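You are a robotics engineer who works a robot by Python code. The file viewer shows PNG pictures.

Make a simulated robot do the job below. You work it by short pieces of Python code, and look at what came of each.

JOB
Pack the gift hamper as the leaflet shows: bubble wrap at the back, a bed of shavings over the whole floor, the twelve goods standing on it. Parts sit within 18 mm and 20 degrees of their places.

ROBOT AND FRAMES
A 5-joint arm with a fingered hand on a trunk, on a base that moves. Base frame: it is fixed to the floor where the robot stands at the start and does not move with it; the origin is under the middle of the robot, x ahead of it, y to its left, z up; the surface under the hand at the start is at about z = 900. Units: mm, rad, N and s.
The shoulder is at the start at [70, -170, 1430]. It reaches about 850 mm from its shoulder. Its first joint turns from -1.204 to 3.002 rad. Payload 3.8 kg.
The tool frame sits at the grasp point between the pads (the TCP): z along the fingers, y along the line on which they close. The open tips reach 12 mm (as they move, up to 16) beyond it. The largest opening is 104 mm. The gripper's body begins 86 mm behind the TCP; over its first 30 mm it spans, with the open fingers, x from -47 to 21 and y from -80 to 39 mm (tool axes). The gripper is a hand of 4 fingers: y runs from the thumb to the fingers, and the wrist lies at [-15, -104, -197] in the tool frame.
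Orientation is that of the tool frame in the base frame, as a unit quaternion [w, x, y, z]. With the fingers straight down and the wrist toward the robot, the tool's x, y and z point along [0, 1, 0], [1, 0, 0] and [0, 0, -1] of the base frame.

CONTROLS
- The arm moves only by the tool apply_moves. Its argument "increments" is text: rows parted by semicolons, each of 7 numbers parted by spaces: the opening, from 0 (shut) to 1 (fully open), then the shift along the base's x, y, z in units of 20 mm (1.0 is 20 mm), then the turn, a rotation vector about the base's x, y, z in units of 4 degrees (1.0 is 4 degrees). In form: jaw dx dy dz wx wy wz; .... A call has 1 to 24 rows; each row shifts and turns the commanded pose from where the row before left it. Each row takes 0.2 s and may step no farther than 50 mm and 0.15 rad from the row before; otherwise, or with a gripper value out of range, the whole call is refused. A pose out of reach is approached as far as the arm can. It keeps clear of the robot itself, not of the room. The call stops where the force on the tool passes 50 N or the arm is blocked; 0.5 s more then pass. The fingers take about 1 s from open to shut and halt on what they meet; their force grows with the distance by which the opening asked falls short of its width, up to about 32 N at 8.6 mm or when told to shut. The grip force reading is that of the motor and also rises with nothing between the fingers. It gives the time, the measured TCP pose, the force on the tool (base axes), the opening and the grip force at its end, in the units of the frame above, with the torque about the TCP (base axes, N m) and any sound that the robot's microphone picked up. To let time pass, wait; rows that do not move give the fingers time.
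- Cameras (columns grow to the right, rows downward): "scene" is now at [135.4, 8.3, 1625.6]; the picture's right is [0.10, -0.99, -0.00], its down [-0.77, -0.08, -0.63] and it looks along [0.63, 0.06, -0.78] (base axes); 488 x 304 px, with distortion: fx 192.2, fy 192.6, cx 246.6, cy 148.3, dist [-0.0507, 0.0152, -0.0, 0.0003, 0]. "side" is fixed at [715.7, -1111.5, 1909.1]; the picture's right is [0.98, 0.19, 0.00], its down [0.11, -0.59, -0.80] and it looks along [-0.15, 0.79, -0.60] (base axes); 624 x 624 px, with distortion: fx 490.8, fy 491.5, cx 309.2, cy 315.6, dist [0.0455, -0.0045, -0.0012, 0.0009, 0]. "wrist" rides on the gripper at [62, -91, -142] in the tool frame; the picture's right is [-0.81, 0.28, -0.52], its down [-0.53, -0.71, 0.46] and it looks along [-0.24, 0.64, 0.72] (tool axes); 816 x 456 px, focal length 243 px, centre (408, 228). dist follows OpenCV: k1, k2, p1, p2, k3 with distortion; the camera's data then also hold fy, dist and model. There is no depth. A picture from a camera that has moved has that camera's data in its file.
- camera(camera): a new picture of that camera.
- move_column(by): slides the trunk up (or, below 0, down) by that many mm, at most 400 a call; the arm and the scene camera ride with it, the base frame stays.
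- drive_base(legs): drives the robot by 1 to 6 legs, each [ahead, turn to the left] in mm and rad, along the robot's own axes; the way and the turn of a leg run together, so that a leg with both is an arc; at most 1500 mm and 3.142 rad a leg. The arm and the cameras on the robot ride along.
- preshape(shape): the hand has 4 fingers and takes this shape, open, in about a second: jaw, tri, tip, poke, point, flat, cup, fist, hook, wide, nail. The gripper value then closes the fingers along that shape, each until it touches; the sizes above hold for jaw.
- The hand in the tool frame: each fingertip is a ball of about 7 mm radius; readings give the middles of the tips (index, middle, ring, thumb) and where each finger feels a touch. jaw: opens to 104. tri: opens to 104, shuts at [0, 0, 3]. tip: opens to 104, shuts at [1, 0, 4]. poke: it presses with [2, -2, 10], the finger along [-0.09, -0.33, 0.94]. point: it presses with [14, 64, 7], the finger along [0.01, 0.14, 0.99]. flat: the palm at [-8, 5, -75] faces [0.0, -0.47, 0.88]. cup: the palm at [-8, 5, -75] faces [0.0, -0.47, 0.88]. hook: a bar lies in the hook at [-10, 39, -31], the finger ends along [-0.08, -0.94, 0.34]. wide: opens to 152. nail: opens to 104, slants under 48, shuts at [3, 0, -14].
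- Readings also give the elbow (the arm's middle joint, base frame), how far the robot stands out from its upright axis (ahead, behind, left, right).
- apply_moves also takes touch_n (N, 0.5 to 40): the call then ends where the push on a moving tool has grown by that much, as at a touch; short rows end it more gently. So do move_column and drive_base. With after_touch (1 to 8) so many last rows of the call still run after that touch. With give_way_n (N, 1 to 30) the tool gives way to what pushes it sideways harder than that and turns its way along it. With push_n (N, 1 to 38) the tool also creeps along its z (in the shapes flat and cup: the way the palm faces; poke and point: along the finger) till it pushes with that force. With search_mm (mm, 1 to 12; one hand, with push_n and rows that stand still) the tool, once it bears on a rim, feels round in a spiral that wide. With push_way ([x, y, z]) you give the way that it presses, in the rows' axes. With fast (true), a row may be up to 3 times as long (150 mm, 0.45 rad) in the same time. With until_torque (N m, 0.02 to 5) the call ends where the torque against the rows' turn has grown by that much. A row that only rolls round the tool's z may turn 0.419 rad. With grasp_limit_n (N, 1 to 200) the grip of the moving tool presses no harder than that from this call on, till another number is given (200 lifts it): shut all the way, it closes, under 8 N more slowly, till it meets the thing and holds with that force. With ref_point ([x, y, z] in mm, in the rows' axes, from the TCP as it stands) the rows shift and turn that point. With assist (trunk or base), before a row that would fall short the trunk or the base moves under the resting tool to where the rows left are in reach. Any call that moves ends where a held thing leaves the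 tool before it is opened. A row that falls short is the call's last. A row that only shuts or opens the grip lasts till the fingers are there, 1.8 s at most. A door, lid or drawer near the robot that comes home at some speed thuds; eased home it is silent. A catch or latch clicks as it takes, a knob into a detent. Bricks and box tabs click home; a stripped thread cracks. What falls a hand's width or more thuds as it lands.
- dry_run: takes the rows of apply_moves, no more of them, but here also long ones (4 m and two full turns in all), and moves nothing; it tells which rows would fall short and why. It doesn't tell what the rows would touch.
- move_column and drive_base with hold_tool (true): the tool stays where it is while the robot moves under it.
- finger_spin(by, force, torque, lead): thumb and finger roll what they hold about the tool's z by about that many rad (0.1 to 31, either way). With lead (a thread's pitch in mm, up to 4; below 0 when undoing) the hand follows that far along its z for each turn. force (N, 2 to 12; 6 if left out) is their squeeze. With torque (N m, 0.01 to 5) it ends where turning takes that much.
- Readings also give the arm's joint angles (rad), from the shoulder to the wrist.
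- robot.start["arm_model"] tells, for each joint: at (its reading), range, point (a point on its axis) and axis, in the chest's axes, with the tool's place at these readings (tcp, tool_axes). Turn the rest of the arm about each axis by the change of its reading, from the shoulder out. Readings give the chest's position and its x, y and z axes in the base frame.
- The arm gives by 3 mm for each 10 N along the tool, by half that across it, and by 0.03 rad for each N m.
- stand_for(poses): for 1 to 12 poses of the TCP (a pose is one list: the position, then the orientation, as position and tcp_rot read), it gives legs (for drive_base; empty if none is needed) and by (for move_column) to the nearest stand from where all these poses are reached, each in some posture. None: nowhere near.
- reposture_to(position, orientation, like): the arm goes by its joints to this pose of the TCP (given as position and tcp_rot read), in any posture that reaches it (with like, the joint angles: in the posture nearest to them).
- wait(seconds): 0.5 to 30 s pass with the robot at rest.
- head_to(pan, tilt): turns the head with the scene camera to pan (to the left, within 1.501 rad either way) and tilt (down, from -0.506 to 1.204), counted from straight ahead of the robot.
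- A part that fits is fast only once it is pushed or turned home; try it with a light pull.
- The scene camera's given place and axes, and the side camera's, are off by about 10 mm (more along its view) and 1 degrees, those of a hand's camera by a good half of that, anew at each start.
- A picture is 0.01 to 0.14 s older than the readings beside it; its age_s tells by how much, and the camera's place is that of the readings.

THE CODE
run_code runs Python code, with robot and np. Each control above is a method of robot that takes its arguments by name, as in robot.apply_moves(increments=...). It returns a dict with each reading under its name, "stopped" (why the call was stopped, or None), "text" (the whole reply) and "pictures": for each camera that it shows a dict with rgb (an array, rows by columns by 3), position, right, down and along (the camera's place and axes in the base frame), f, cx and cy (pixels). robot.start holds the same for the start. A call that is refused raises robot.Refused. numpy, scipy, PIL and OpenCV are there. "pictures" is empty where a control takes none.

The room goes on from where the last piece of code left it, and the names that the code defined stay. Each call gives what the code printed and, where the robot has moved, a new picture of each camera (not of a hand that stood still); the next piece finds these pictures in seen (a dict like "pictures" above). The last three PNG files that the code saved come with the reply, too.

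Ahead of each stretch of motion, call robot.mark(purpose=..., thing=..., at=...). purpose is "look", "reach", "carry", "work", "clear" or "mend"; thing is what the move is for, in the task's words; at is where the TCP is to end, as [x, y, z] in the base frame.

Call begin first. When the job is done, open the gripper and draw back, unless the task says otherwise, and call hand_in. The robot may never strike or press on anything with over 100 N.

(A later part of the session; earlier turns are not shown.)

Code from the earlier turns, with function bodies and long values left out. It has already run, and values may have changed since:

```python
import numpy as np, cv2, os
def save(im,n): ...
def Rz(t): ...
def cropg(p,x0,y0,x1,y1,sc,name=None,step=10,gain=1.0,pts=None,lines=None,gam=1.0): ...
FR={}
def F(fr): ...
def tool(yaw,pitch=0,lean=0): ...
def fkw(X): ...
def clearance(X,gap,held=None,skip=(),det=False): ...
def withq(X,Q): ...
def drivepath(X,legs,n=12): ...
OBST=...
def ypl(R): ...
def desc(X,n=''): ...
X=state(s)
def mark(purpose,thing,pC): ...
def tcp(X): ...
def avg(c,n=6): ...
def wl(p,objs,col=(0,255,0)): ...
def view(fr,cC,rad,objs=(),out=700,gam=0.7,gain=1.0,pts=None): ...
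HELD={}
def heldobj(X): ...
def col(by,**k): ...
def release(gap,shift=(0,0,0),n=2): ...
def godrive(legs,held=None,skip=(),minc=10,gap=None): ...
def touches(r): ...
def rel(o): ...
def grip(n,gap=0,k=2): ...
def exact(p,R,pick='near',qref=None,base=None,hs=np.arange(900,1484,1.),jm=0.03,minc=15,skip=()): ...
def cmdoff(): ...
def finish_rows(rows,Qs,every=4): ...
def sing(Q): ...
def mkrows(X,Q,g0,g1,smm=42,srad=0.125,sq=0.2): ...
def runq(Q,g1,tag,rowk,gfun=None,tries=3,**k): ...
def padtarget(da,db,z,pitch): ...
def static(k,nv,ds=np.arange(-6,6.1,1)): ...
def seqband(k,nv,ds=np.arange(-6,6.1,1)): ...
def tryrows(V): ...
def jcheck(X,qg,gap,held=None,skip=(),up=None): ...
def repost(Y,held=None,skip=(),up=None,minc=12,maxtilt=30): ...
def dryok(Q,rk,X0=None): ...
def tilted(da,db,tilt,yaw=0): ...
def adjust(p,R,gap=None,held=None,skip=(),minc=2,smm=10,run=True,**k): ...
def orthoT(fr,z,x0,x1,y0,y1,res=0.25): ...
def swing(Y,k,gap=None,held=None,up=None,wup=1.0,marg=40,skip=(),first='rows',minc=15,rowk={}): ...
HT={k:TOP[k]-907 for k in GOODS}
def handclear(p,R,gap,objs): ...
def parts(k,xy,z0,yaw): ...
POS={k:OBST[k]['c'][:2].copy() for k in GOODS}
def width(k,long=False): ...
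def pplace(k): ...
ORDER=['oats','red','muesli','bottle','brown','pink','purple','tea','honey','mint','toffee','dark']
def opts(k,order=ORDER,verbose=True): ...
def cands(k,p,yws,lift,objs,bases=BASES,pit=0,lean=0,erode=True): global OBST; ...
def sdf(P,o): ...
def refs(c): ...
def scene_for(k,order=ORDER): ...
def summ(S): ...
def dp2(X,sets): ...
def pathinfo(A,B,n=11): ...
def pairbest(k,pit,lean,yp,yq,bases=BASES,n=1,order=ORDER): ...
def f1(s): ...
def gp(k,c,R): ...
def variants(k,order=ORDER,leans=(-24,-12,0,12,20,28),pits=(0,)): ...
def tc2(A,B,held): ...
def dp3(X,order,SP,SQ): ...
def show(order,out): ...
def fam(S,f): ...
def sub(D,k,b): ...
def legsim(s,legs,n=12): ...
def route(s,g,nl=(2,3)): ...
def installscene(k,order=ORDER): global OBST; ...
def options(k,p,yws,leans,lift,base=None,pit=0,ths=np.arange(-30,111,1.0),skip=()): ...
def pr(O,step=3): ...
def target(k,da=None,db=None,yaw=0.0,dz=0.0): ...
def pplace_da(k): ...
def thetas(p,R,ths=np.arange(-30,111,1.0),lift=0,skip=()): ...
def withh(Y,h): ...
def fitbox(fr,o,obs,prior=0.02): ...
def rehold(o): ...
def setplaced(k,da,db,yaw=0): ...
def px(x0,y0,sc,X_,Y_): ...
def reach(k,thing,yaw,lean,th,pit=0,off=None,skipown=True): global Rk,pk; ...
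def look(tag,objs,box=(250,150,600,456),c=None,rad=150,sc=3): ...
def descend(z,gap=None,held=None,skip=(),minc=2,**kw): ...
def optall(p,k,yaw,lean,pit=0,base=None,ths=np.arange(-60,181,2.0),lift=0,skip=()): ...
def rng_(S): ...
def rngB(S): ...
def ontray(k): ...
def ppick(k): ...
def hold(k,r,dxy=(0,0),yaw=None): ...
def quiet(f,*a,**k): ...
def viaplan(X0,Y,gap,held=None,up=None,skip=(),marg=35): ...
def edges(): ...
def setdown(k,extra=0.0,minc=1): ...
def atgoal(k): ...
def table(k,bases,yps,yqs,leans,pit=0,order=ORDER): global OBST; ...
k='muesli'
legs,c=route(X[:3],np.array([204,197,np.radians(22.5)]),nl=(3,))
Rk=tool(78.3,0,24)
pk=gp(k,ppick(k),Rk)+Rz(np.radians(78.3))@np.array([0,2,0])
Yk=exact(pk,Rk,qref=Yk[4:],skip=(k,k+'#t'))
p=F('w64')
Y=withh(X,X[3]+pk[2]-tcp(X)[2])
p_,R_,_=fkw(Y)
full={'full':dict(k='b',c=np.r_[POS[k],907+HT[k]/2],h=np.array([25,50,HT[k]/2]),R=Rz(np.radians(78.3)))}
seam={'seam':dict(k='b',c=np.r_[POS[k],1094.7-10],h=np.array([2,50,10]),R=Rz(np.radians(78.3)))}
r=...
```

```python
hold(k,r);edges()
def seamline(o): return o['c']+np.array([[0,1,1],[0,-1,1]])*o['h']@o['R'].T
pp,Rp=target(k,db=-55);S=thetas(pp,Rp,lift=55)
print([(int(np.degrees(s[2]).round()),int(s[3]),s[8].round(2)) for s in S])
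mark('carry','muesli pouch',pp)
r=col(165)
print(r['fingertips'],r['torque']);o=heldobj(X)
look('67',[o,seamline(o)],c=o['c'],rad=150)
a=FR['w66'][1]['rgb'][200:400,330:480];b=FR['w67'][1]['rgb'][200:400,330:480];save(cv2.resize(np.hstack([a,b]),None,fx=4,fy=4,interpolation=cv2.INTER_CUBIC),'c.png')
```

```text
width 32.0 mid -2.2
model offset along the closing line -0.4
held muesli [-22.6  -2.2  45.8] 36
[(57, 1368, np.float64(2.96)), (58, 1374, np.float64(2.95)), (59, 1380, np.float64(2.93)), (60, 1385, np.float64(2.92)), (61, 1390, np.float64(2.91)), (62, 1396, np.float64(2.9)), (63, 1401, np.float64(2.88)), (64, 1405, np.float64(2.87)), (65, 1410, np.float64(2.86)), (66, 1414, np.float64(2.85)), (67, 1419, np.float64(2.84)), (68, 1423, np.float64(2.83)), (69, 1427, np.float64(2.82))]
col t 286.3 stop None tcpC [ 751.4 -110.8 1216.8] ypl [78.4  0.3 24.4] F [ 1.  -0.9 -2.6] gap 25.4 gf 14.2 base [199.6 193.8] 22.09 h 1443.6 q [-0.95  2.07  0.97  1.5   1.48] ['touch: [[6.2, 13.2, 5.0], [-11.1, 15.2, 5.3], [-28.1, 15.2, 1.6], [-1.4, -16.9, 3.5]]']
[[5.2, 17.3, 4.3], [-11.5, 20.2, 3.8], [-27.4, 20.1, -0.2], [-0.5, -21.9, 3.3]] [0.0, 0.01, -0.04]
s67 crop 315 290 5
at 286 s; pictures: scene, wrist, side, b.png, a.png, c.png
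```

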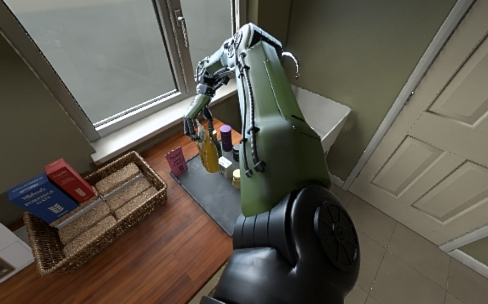

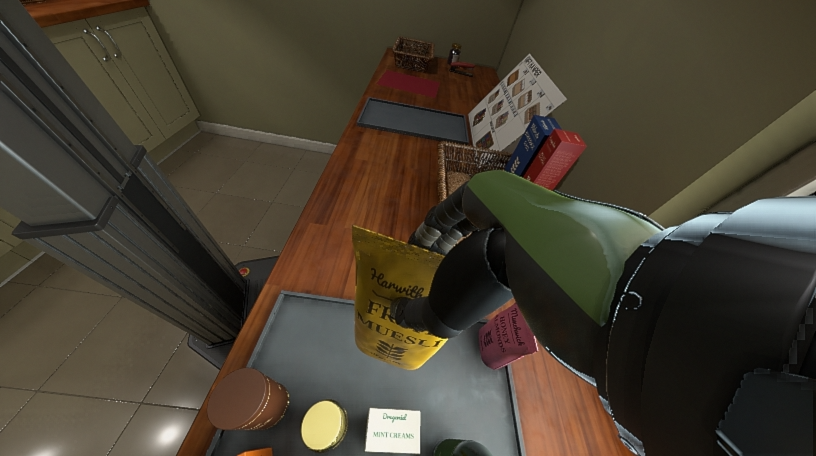

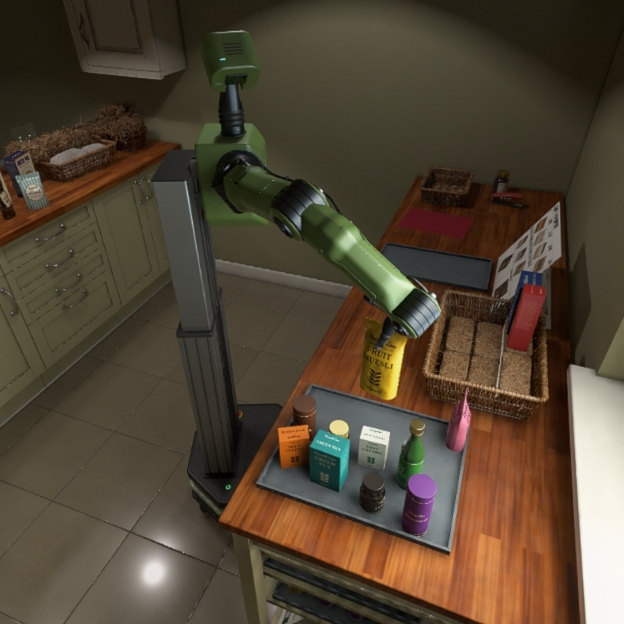

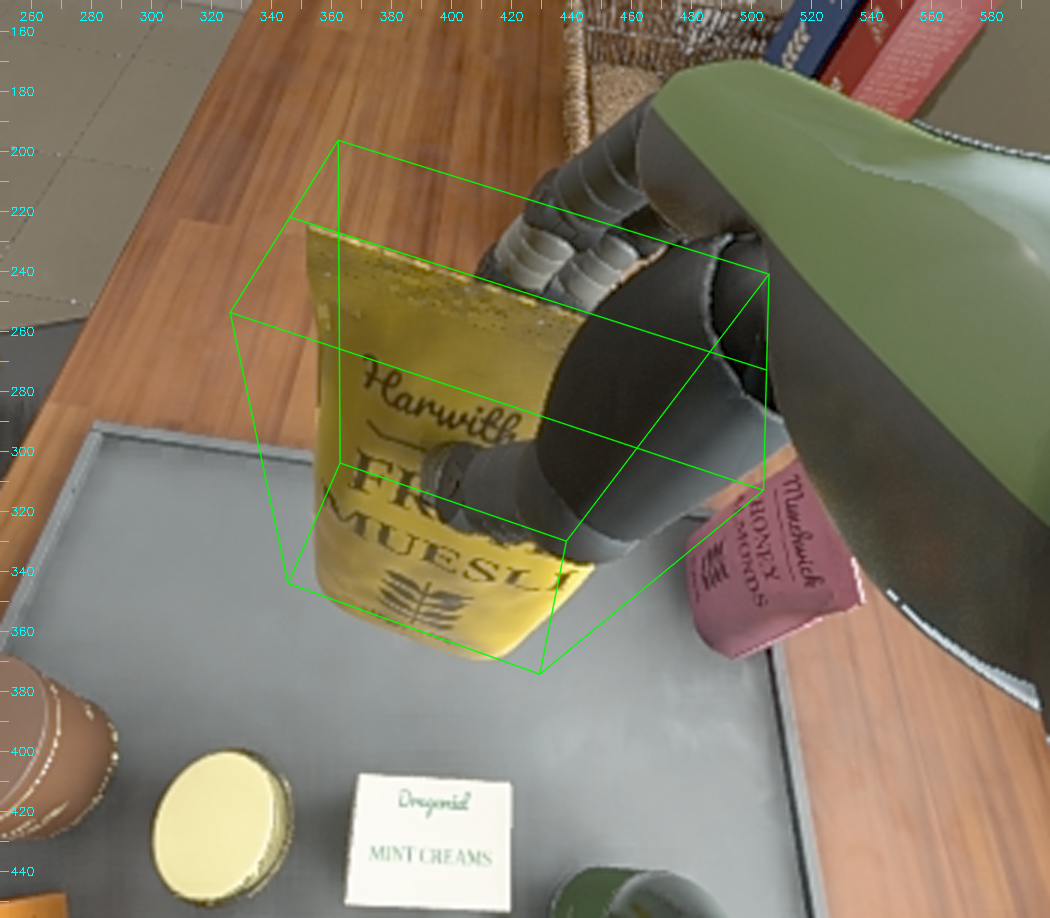

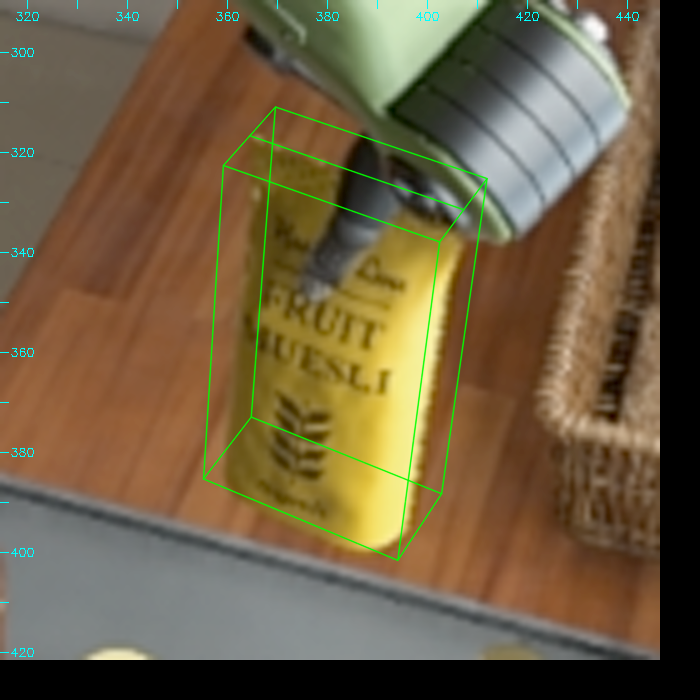

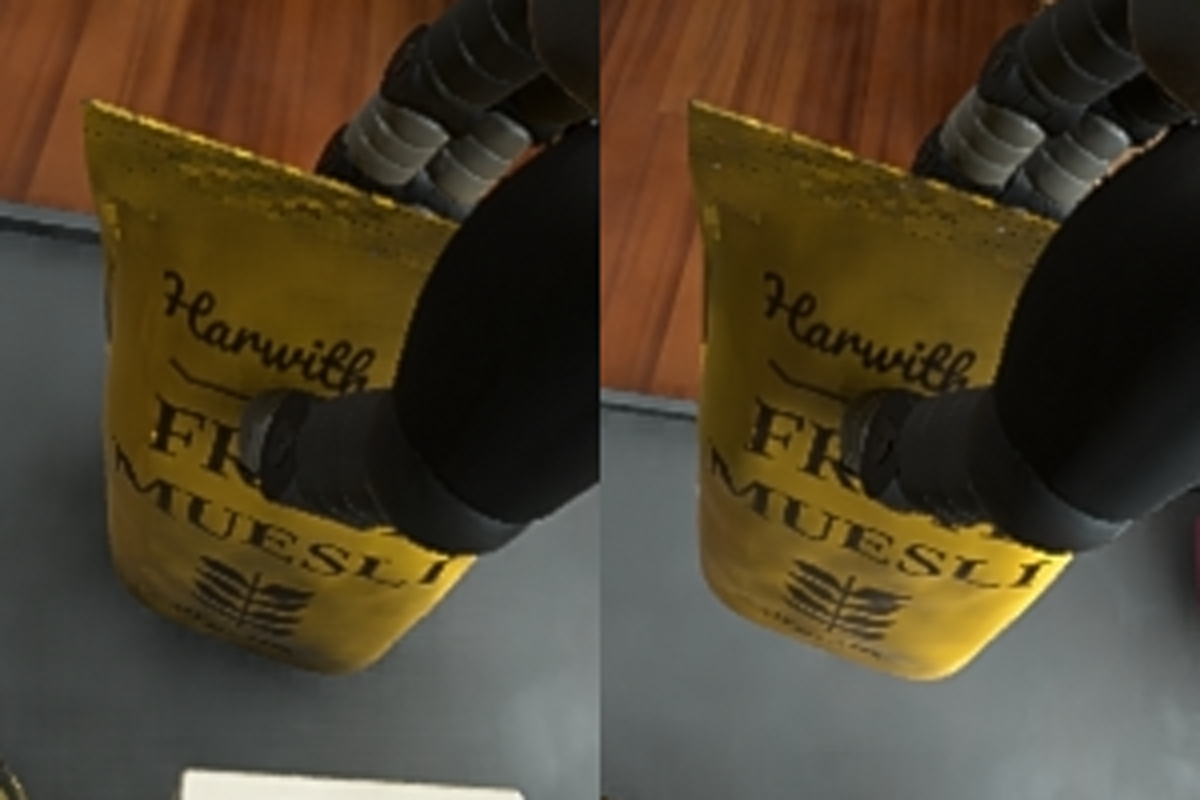

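```python
pp,Rp=target('muesli',db=-55);print(pp,ypl(Rp))
for th in (57,59,61,64,67):
    Xt=X.copy();Xt[2]=np.radians(th)
    Y=exact(pp,Rp,qref=np.array([-1,1.8,.76,.41,2.9]),base=Xt[:3])
    if Y is None: print(th,None);continue
    print(th,Y[3:].round(2),tcp(Xt).round(),tcp(withq(Xt,Y[4:])[0]).round())
    print('   drive',clearance(drivepath(X,[[0,np.radians(th)-X[2]]]),25,HELD['S'],(),True)[:2])
    jcheck(Xt,Y[4:],25,HELD['S'],(),HELD['up'])
```

```text
[1071.414  212.39  1115.9  ] [ 0.734  0.222 24.074]
57 [1367.76   -1.01    1.94    0.83    0.39    2.96] [ 826.  260. 1217.] [1071.  212. 1192.]
   drive [('basket#n', (66, 8, 'held')), ('basket#r', (66, 6, 'held'))]
 joint line: len 263.0 dev 34.0 sink 17.0 tilt 12.8 [('red', (-5, 43, 'held')), ('basket#n', (33, 16, 'held')), ('basket#N', (38, 16, 'held')), ('basket#f', (53, 49, 'held'))]
59 [1379.52   -1.      1.88    0.82    0.39    2.94] [ 824.  282. 1217.] [1071.  212. 1180.]
   drive [('basket#n', (66, 5, 'held')), ('basket#r', (66, 6, 'held'))]
 joint line: len 272.0 dev 35.0 sink 12.0 tilt 12.3 [('red', (-6, 44, 'held')), ('basket#n', (30, 16, 'held')), ('basket#N', (35, 16, 'held')), ('basket#f', (44, 49, 'held'))]
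61 [1390.43   -1.      1.83    0.8     0.39    2.91] [ 820.  303. 1217.] [1071.  212. 1169.]
   drive [('basket#n', (66, 5, 'held')), ('basket#r', (66, 5, 'held'))]
 joint line: len 284.0 dev 37.0 sink 8.0 tilt 11.8 [('red', (-10, 44, 'held')), ('basket#n', (27, 16, 'held')), ('basket#N', (32, 16, 'held')), ('basket#f', (38, 49, 'held'))]
64 [1405.34   -0.99    1.75    0.77    0.39    2.87] [ 814.  336. 1217.] [1071.  212. 1154.]
   drive [('basket#n', (66, 12, 'held')), ('basket#r', (66, 5, 'held'))]
 joint line: len 306.0 dev 39.0 sink 3.0 tilt 11.0 [('red', (-14, 44, 'held')), ('basket#n', (23, 16, 'held')), ('basket#N', (28, 17, 'held')), ('oats', (31, 40, 'held'))]
67 [1418.57   -0.98    1.68    0.73    0.4     2.84] [ 805.  368. 1217.] [1071.  212. 1141.]
   drive [('basket#n', (66, 12, 'held')), ('basket#r', (66, 4, 'held'))]
 joint line: len 332.0 dev 42.0 sink 1.0 tilt 10.3 [('red', (-19, 44, 'held')), ('basket#n', (20, 17, 'held')), ('oats', (21, 35, 'hand1')), ('basket#N', (24, 17, 'held'))]
at 286 s; pictures: none, as the robot has not moved
```

```python
for th in (55,56,57,58,59):
  for db in (-65,-72,-80):
    p1,R1=target('muesli',db=db)
    Xt=X.copy();Xt[2]=np.radians(th)
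    Y=exact(p1,R1,qref=np.array([-1,1.8,.76,.41,2.9]),base=Xt[:3]);Y2=exact(pp,Rp,qref=np.array([-1,1.8,.76,.41,2.9]),base=Xt[:3])
    if Y is None: print(th,db,None);continue
    print(th,db,Y[3:].round(2),None if Y2 is None else Y2[3:].round(2))
    jcheck(Xt,Y[4:],25,HELD['S'],(),HELD['up'])
```

```text
55 -65 [1355.92   -1.      1.97    0.82    0.41    2.97] None
 joint line: len 257.0 dev 33.0 sink 21.0 tilt 12.9 [('red', (6, 42, 'held')), ('basket#n', (37, 15, 'held')), ('basket#N', (42, 16, 'held')), ('basket#f', (62, 49, 'held'))]
55 -72 [1356.42   -1.      1.96    0.82    0.42    2.95] None
 joint line: len 258.0 dev 33.0 sink 21.0 tilt 12.7 [('red', (12, 42, 'held')), ('basket#n', (37, 15, 'held')), ('basket#N', (42, 16, 'held')), ('basket#f', (62, 49, 'held'))]
55 -80 [1356.83   -0.99    1.94    0.81    0.43    2.94] None
 joint line: len 260.0 dev 32.0 sink 20.0 tilt 12.4 [('red', (18, 42, 'held')), ('basket#n', (37, 15, 'held')), ('basket#N', (43, 15, 'held')), ('basket#f', (61, 49, 'held'))]
56 -65 [1362.41   -1.      1.94    0.82    0.41    2.95] None
 joint line: len 261.0 dev 33.0 sink 18.0 tilt 12.7 [('red', (4, 42, 'held')), ('basket#n', (35, 16, 'held')), ('basket#N', (40, 16, 'held')), ('basket#f', (57, 49, 'held'))]
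56 -72 [1362.89   -0.99    1.93    0.81    0.42    2.94] None
 joint line: len 262.0 dev 33.0 sink 18.0 tilt 12.4 [('red', (9, 42, 'held')), ('basket#n', (35, 15, 'held')), ('basket#N', (41, 16, 'held')), ('basket#f', (56, 49, 'held'))]
56 -80 [1363.29   -0.99    1.92    0.8     0.43    2.93] None
 joint line: len 264.0 dev 33.0 sink 17.0 tilt 12.2 [('red', (15, 41, 'held')), ('basket#n', (36, 15, 'held')), ('basket#N', (41, 16, 'held')), ('basket#f', (56, 49, 'held'))]
57 -65 [1368.63   -1.      1.92    0.82    0.41    2.94] [1367.76   -1.01    1.94    0.83    0.39    2.96]
 joint line: len 265.0 dev 34.0 sink 16.0 tilt 12.4 [('red', (2, 42, 'held')), ('basket#n', (34, 16, 'held')), ('basket#N', (39, 16, 'held')), ('basket#f', (52, 49, 'held'))]
57 -72 [1369.1    -0.99    1.9     0.81    0.42    2.93] [1367.76   -1.01    1.94    0.83    0.39    2.96]
 joint line: len 267.0 dev 34.0 sink 15.0 tilt 12.2 [('red', (6, 42, 'held')), ('basket#n', (34, 16, 'held')), ('basket#N', (39, 16, 'held')), ('basket#f', (52, 49, 'held'))]
57 -80 [1369.48   -0.99    1.89    0.8     0.43    2.91] [1367.76   -1.01    1.94    0.83    0.39    2.96]
 joint line: len 269.0 dev 34.0 sink 14.0 tilt 12.0 [('red', (11, 41, 'held')), ('basket#n', (34, 15, 'held')), ('basket#N', (39, 16, 'held')), ('basket#f', (51, 49, 'held'))]
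58 -65 [1374.6    -1.      1.89    0.81    0.4     2.93] [1373.75   -1.      1.91    0.82    0.39    2.95]
 joint line: len 270.0 dev 35.0 sink 13.0 tilt 12.2 [('red', (1, 42, 'held')), ('basket#n', (32, 16, 'held')), ('basket#N', (37, 16, 'held')), ('basket#f', (47, 49, 'held'))]
58 -72 [1375.06   -0.99    1.88    0.8     0.41    2.91] [1373.75   -1.      1.91    0.82    0.39    2.95]
 joint line: len 272.0 dev 35.0 sink 12.0 tilt 12.0 [('red', (1, 42, 'held')), ('basket#n', (32, 16, 'held')), ('basket#N', (37, 16, 'held')), ('basket#f', (47, 49, 'held'))]
58 -80 [1375.41   -0.99    1.86    0.79    0.43    2.9 ] [1373.75   -1.      1.91    0.82    0.39    2.95]
 joint line: len 274.0 dev 34.0 sink 12.0 tilt 11.7 [('red', (8, 42, 'held')), ('basket#n', (33, 15, 'held')), ('basket#N', (38, 16, 'held')), ('basket#f', (47, 49, 'held'))]
59 -65 [1380.35   -0.99    1.86    0.8     0.4     2.92] [1379.52   -1.      1.88    0.82    0.39    2.94]
 joint line: len 275.0 dev 35.0 sink 11.0 tilt 11.9 [('red', (-3, 43, 'held')), ('basket#n', (30, 16, 'held')), ('basket#N', (35, 16, 'held')), ('basket#f', (44, 49, 'held'))]
59 -72 [1380.78   -0.99    1.85    0.79    0.41    2.9 ] [1379.52   -1.      1.88    0.82    0.39    2.94]
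 joint line: len 277.0 dev 35.0 sink 10.0 tilt 11.7 [('red', (0, 42, 'held')), ('basket#n', (31, 16, 'held')), ('basket#N', (36, 16, 'held')), ('basket#f', (43, 49, 'held'))]
59 -80 [1381.11   -0.98    1.84    0.78    0.43    2.89] [1379.52   -1.      1.88    0.82    0.39    2.94]
 joint line: len 280.0 dev 35.0 sink 9.0 tilt 11.5 [('red', (5, 42, 'held')), ('basket#n', (31, 16, 'held')), ('basket#N', (36, 16, 'held')), ('basket#f', (43, 49, 'held'))]
at 286 s; pictures: none, as the robot has not moved
```

```python
godrive([[0,np.radians(59)-X[2]]],held=HELD['S'])
p1,R1=target('muesli',db=-97)
Y=exact(p1,R1,qref=np.array([-1,1.8,.76,.41,2.9]));desc(Y,'over')
repost(Y,held=HELD['S'],up=HELD['up'])
o=heldobj(X);print(rel(o))
look('68',[o,OBST['red'],OBST['oats']],c=o['c'],rad=220)
```

```text
drive [[0.0, 0.64]] a max 200.0 [('basket#n', (66, 5, 'held')), ('basket#r', (66, 6, 'held')), ('basket#N', (71, 6, 'held'))]
drive t 288.6 stop None tcpC [ 823.3  286.4 1217.3] ypl [115.8   0.1  24. ] F [ 0.9 -0.3 -3.2] gap 25.4 gf 13.7 base [200.4 193.3] 59.57 h 1449.3 q [-0.95  2.06  0.98  1.48  1.47] ['touch: [[5.2, 12.7, 4.8], [-11.4, 14.0, 5.5], [-27.4, 13.3, 0.9], [-1.2, -17.6, 4.3]]']
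over base [200. 193.] 59.6 h 1386.0 q [-0.97  1.79  0.75  0.45  2.85] tcp [1071.8  170.3 1116. ] ypl [ 0.7  0.2 24.1] elbow [ 707.   68. 1404.]
 joint line: len 289.0 dev 35.0 sink 8.0 tilt 11.0 [('red', (15, 41, 'held')), ('basket#n', (34, 15, 'held')), ('basket#N', (39, 15, 'held')), ('basket#f', (44, 49, 'held'))]
repost t 290.8 stop None tcpC [1071.7  169.7 1178.5] ypl [ 1.   0.2 24.5] F [-0.3  0.7 -2.9] gap 25.1 gf 14.2 base [200.5 194.2] 59.53 h 1447.3 q [-0.96  1.79  0.75  0.46  2.84] ['touch: [[5.5, 13.0, 5.3], [-10.8, 14.1, 4.9], [-27.8, 13.7, 1.0], [-1.1, -17.4, 4.6]]']
   off by [-0.1 -0.7 -0.7] [ 0.01 -0.01 -0.    0.01 -0.01]
(array([  82.9,  -97.5, 1127.4]), array([ 0.3, -0.1,  0.2]))
s68 crop 444 241 4
at 291 s; pictures: scene, wrist, side, b.png, a.png
```

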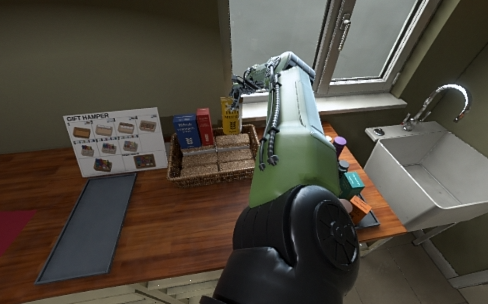

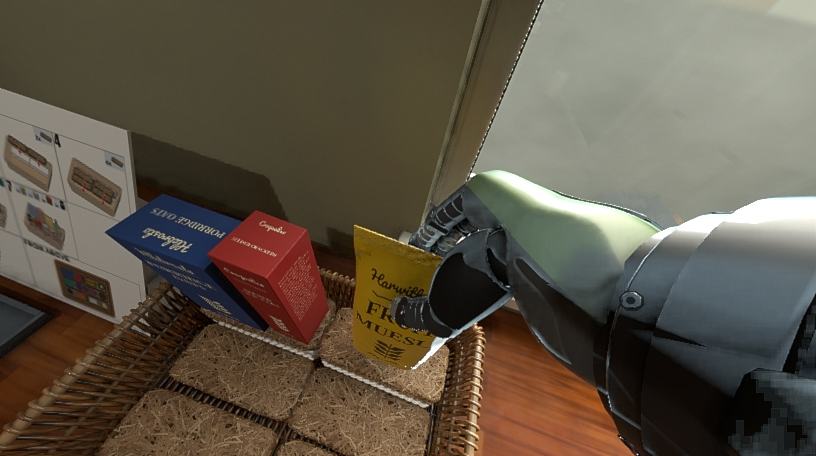

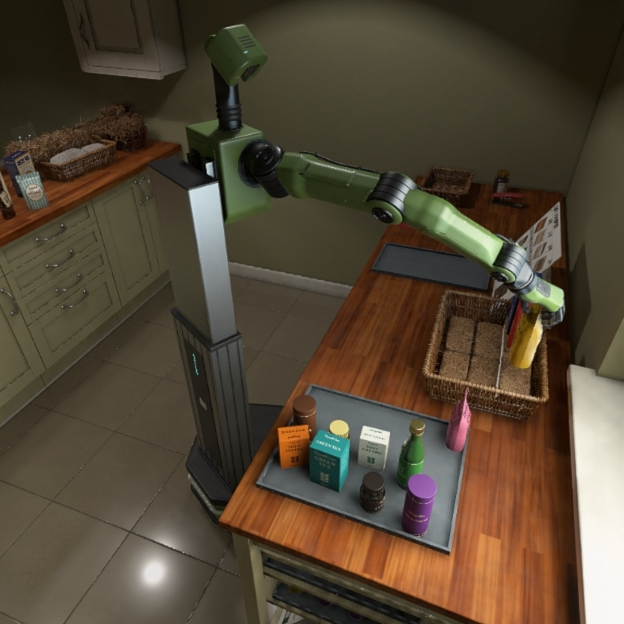

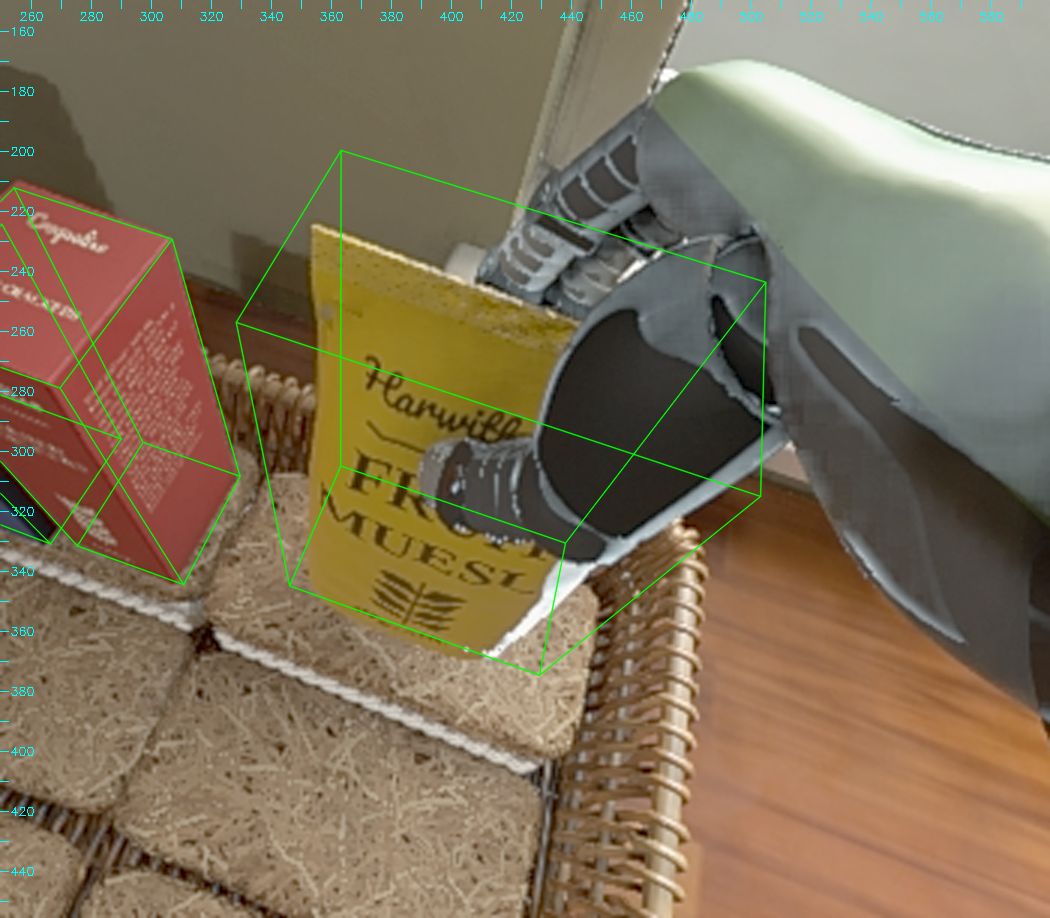

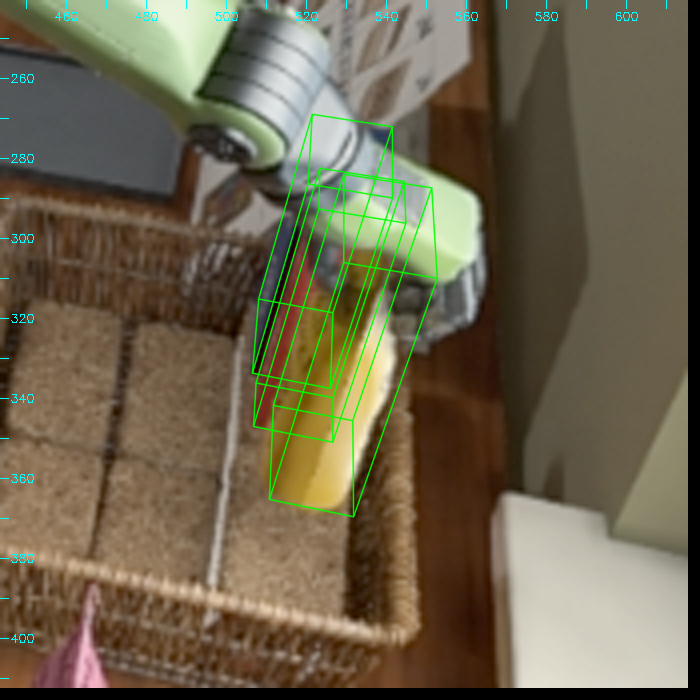

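```python
pp,Rp=target('muesli',db=-53)
Y=exact(pp,Rp,minc=0);desc(Y,'goal')
repost(Y,held=HELD['S'],up=HELD['up'],minc=6)
o=heldobj(X);print(rel(o))
r=setdown('muesli')
o=heldobj(X)
look('69',[o,OBST['red'],OBST['oats']],c=o['c'],rad=220)
```

```text
goal base [200. 194.] 59.5 h 1384.0 q [-1.    1.87  0.82  0.38  2.93] tcp [1071.3  214.3 1116. ] ypl [ 0.7  0.2 24.1] elbow [ 712.   90. 1413.]
 joint line: len 45.0 dev 1.0 sink 0.0 tilt 0.3 [('red', (11, 49, 'held')), ('basket#f', (43, 0, 'held')), ('basket#F', (46, 0, 'held')), ('basket#r', (64, 0, 'held'))]
repost t 292.2 stop None tcpC [1071.1  215.8 1179.7] ypl [ 0.8  0.5 24.1] F [ 0.3 -0.7 -2.6] gap 25.2 gf 14.3 base [200.3 195.8] 59.53 h 1448.7 q [-1.    1.87  0.83  0.37  2.92] ['touch: [[5.0, 12.1, 5.1], [-11.0, 14.3, 4.6], [-28.0, 13.7, 1.0], [0.5, -17.9, 4.4]]']
   off by [-0.2  1.5  0.4] [ 0.   -0.    0.01 -0.01 -0.01]
(array([  83. ,  -51.6, 1128.6]), array([-0. , -0.3,  0.1]))
 down [('red', (9, 13, 'held')), ('basket#F', (25, 13, 'held')), ('bw1', (26, 13, 'held')), ('bw2', (26, 13, 'held'))]
col t 293.5 stop None tcpC [1071.3  216.4 1120.2] ypl [ 1.   0.5 24.1] F [-0.1  1.7  5.3] gap 22.4 gf 14.1 base [199.  194.7] 59.54 h 1386.0 q [-1.    1.87  0.82  0.37  2.93] ['touch: [[6.2, 12.4, 5.2], [-11.0, 12.9, 4.6], [-27.9, 13.5, 1.3], [1.5, -17.7, 5.2]]']
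bottom 975.3 (array([  83.3,  -50.9, 1069.1]), array([ 0. , -0.4,  0.1])) Fz 5.3
s69 crop 444 253 4
at 294 s; pictures: scene, wrist, side, b.png, a.png
```

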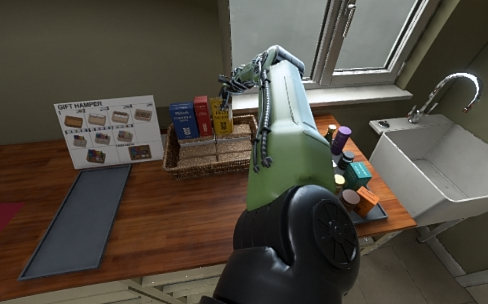

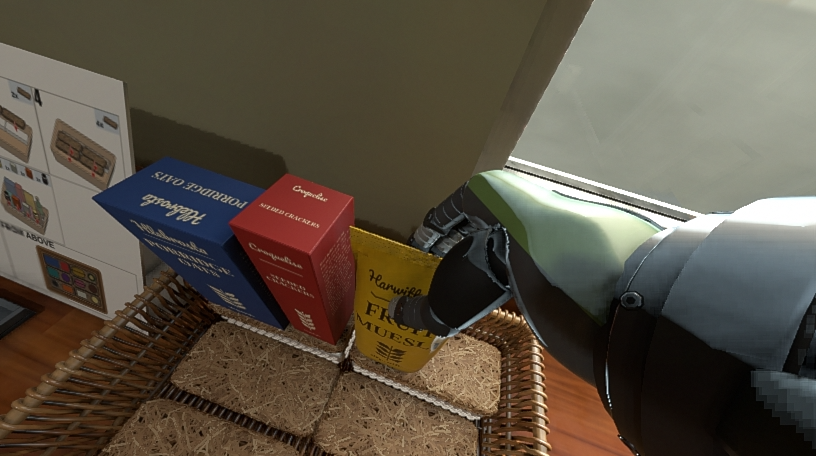

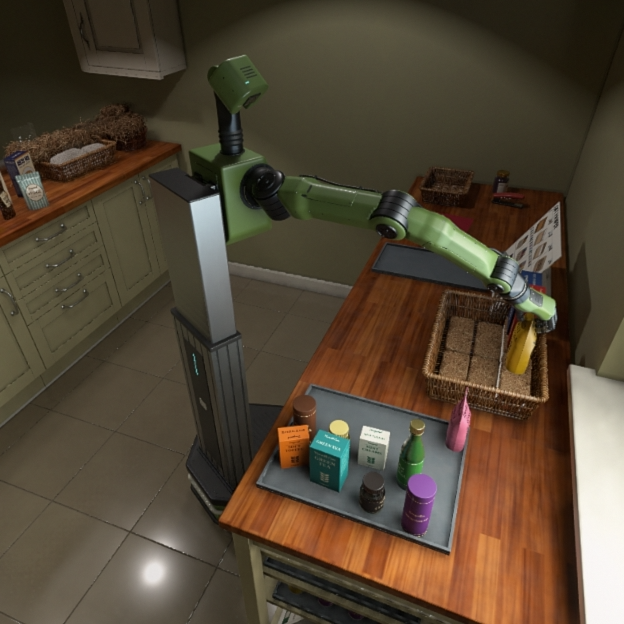

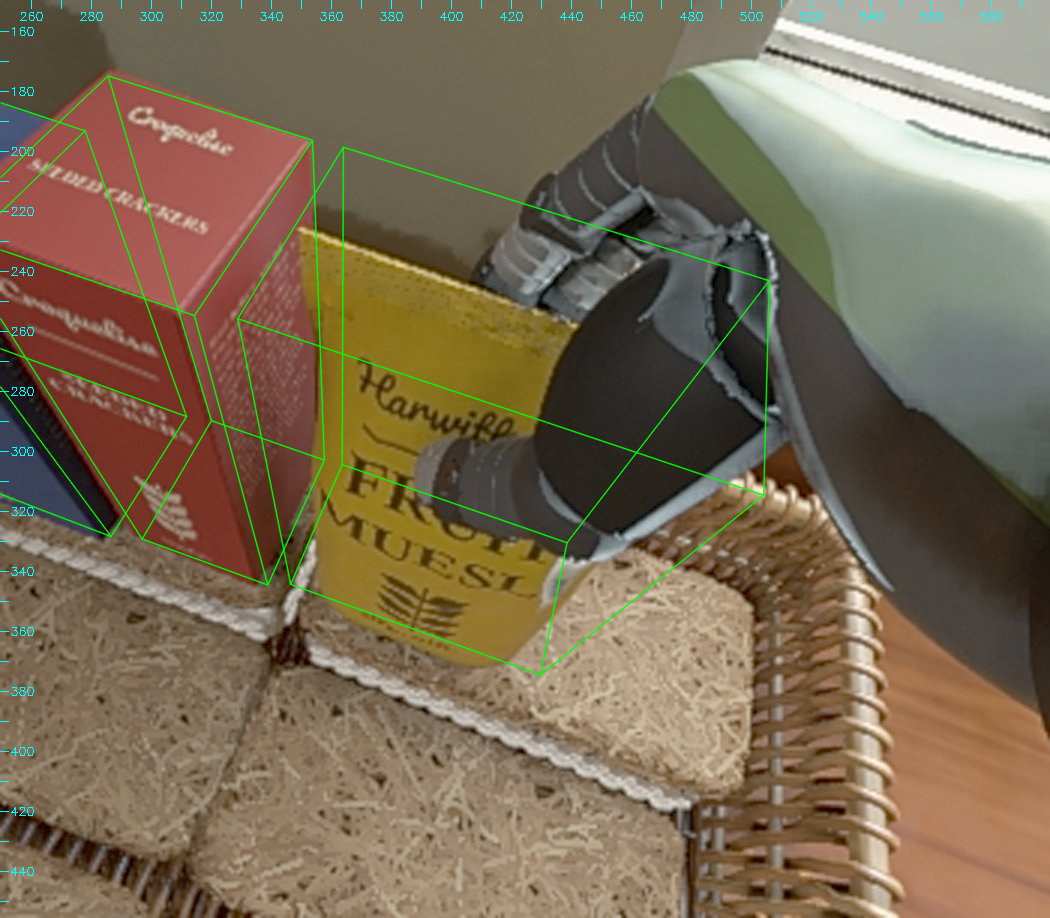

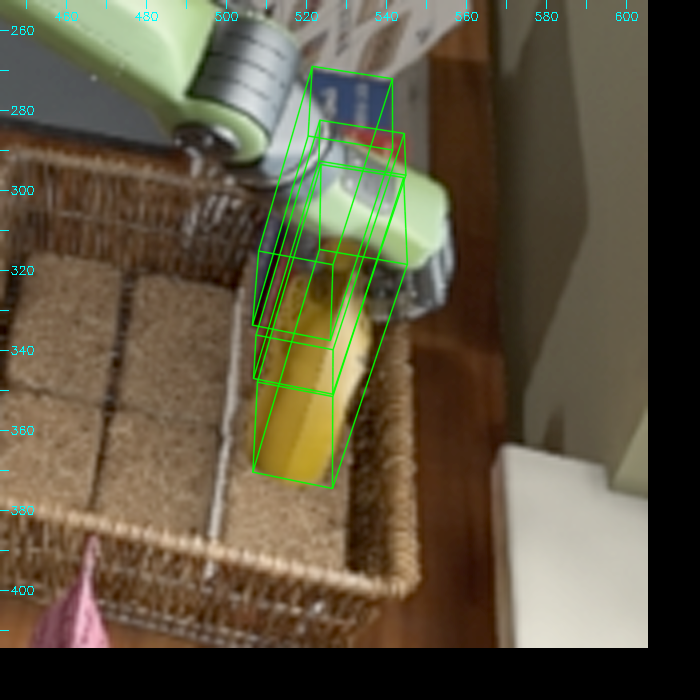

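```python
mark('clear','muesli pouch',tcp(X)+[0,0,75])
release(50)
HELD.clear();setplaced('muesli',83,-52,0)
col(75)
look('70',[OBST['muesli'],OBST['muesli#t'],OBST['red'],OBST['oats']],c=OBST['muesli']['c'],rad=220)
```

```text
open t 296.9 stop None tcpC [1072.   214.  1120.1] ypl [ 0.9  0.5 24.1] F [ 1.3 -0.3 -0.8] gap 50.5 gf 0.1 base [199.7 194.4] 59.53 h 1385.2 q [-1.    1.87  0.81  0.38  2.93] ['mean force: [0.12, -0.05, 0.06]', "joints allow a turn about the tool's z of: [0.0, 0.0]"]
col t 298.4 stop None tcpC [1072.6  213.9 1194.1] ypl [ 0.8  0.5 24.1] F [0.8 0.3 0.1] gap 50.5 gf 0.1 base [200.8 194.5] 59.53 h 1460.4 q [-1.    1.87  0.82  0.38  2.93] []
s70 crop 442 263 4
at 298 s; pictures: scene, wrist, side, b.png, a.png
```

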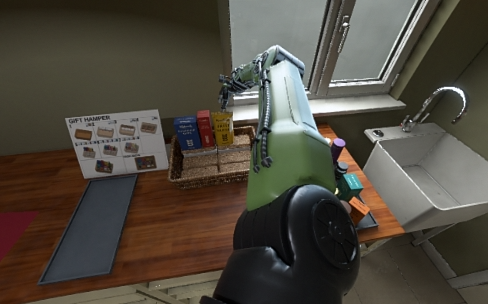

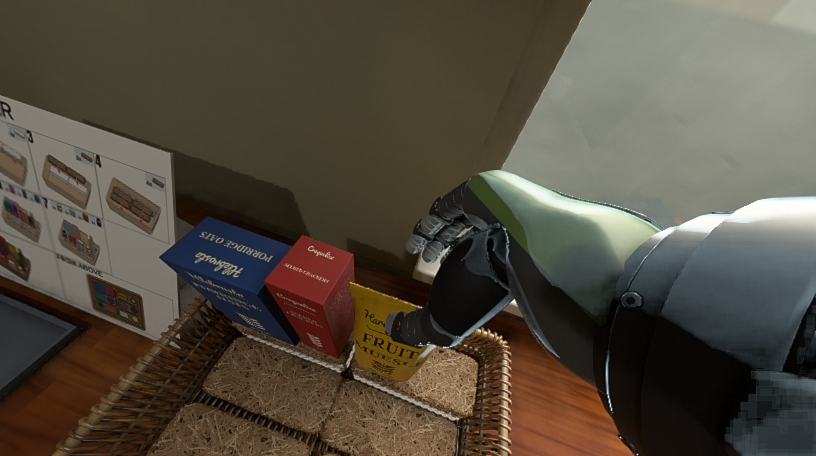

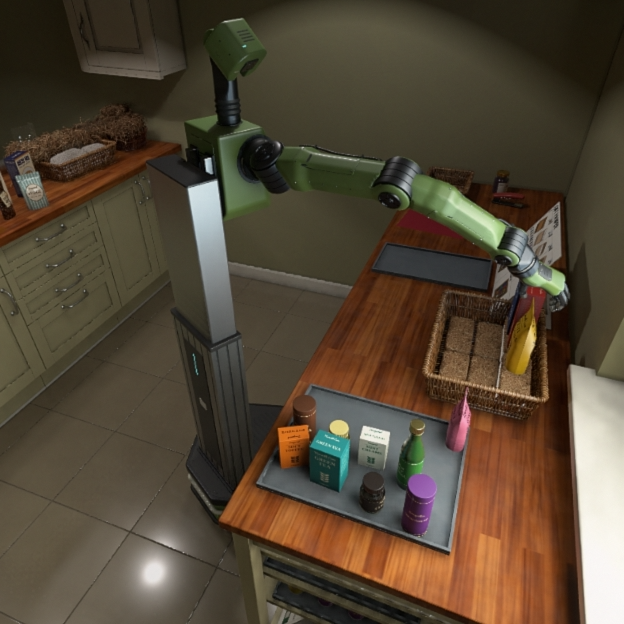

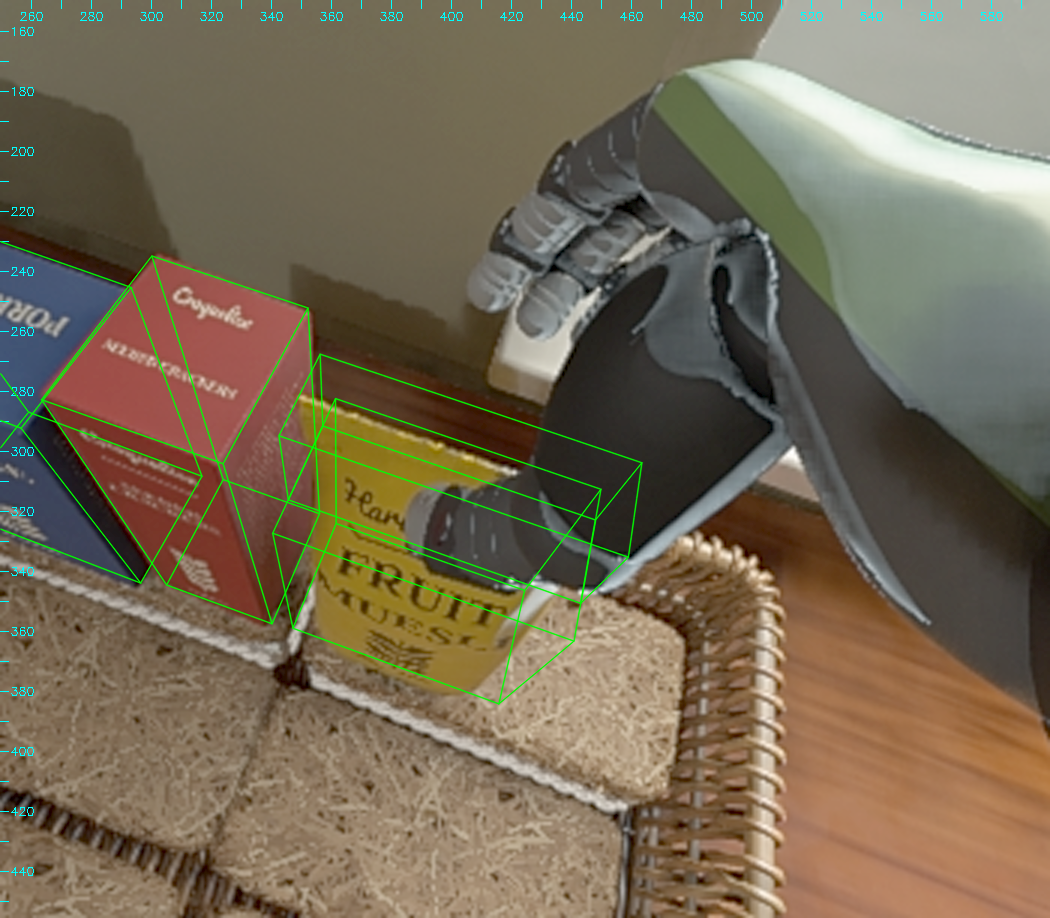

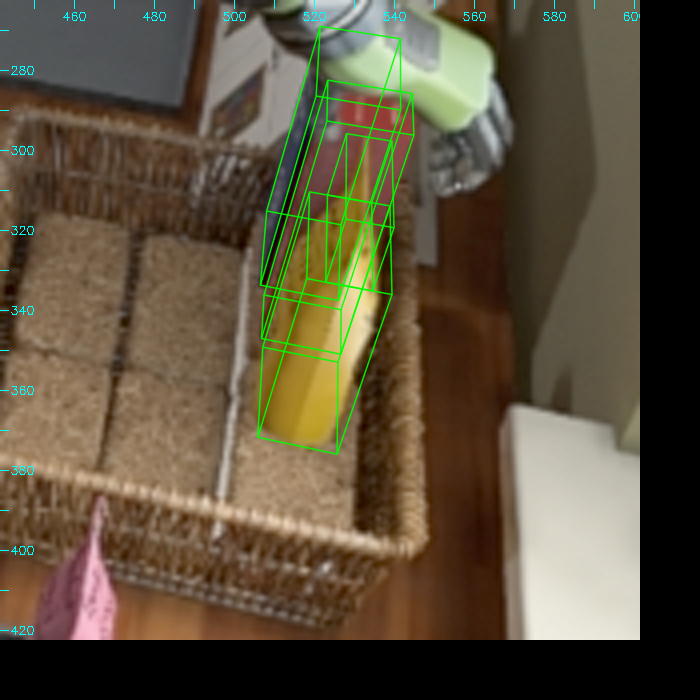

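```python
table('bottle',[(X[0],X[1])],[-15,0,15,30],[0,10,20,30],[6,12,18])
print(ORDER)
save(view('s70',np.r_[POS['bottle'],1000],230,[]),'a.png')
print(list(FR.keys())[-40:])
```

```text
bottle lean 6 pit 0 clear pick [58.0, 63.4, 70.5, 78.7] place [20.8, 15.4, 10.2, 5.6]
    b (np.float64(200.79267750539805), np.float64(194.48503700587725)) pick -15:- 0:2..11 15:7..16 30:13..22 | place 0:- 10:- 20:45..59 30:-
bottle lean 12 pit 0 clear pick [56.5, 62.0, 69.3, 77.6] place [21.0, 15.7, 10.5, 5.9]
    b (np.float64(200.79267750539805), np.float64(194.48503700587725)) pick -15:1..8 0:4..14 15:11..20 30:19..28 | place 0:- 10:42..57 20:54..64 30:-
bottle lean 18 pit 0 clear pick [55.2, 60.8, 68.2, 76.6] place [21.5, 16.2, 11.0, 6.5]
    b (np.float64(200.79267750539805), np.float64(194.48503700587725)) pick -15:1..12 0:7..17 15:14..24 30:28..35 | place 0:47..54 10:47..67 20:- 30:-
['oats', 'red', 'muesli', 'bottle', 'brown', 'pink', 'purple', 'tea', 'honey', 'mint', 'toffee', 'dark']
s70 crop 309 352 3
['c50', 'w51', 's51', 'w52', 's52', 'w53', 's53', 'w54', 's54', 'w55', 's55', 'w56', 's56', 'w57', 's57', 'w58', 's58', 'w59', 's59', 'w60', 's60', 'w61', 's61', 'w62', 's62', 'w63', 's63', 'w64', 'w65', 's65', 'w66', 's66', 'w67', 's67', 'w68', 's68', 'w69', 's69', 'w70', 's70']
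at 298 s; pictures: a.png
```

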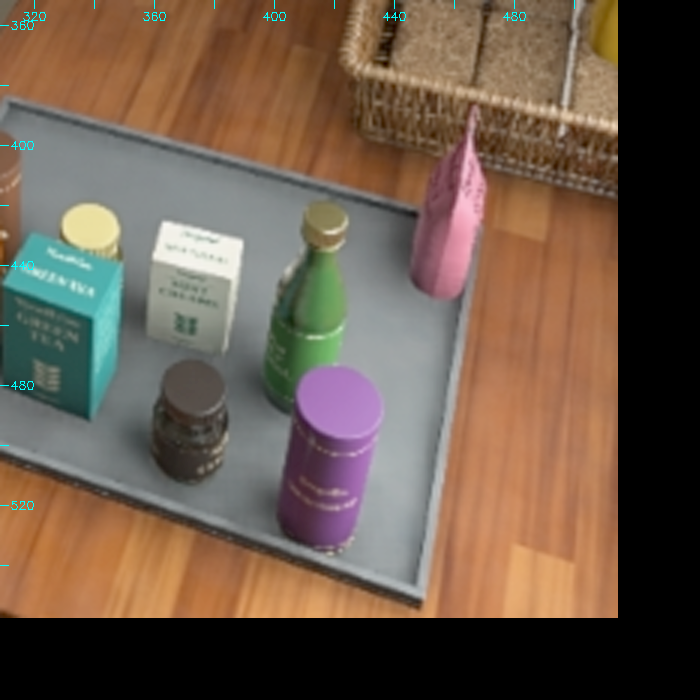

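```python
k='bottle'
R_=tool(15,0,12)
reach('bottle','green bottle',15,12,16,off=R_@np.array([-5.5,0,0]))
print(pk)
look('71',[OBST['bottle'],OBST['bottle#t'],OBST['purple'],OBST['mint']],c=OBST['bottle#t']['c'],rad=180)
```

```text
drive [[0.0, -0.76]] a max 201.0 [('muesli#t', (26, 0, 'hand10')), ('red', (56, 0, 'hand0')), ('muesli', (68, 0, 'hand10'))]
drive t 301.2 stop None tcpC [ 835.6 -403.6 1195.9] ypl [-43.7   0.2  24.2] F [-0.1  0.3 -0.5] gap 50.5 gf 0.0 base [199.6 193.2] 15.05 h 1461.2 q [-1.    1.87  0.81  0.39  2.93] []
pick base [200. 193.] 15.0 h 1290.0 q [-0.82  2.08  0.96  0.8   2.22] tcp [ 859.7 -222.2 1096.6] ypl [15. -0. 12.] elbow [ 525. -201. 1381.]
 joint line: len 199.0 dev 13.0 sink 0.0 tilt None [('bottle#t', (128, 25, 'hand15')), ('purple', (151, 10, 'hand5')), ('bottle', (173, 18, 'hand15')), ('tea', (193, 2, 'hand15'))]
repost t 302.7 stop None tcpC [ 860.  -221.8 1266.8] ypl [15.3 -0.2 11.8] F [-1.5  0.3 -0.6] gap 50.5 gf 0.1 base [199.5 193.9] 15.06 h 1459.5 q [-0.82  2.09  0.96  0.81  2.22] []
   off by [ 0.3  0.4 -1.4] [-0.    0.   -0.01  0.   -0.  ]
[ 859.912 -222.154 1096.545]
s71 crop 332 348 4
at 303 s; pictures: scene, wrist, side, b.png, a.png
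```

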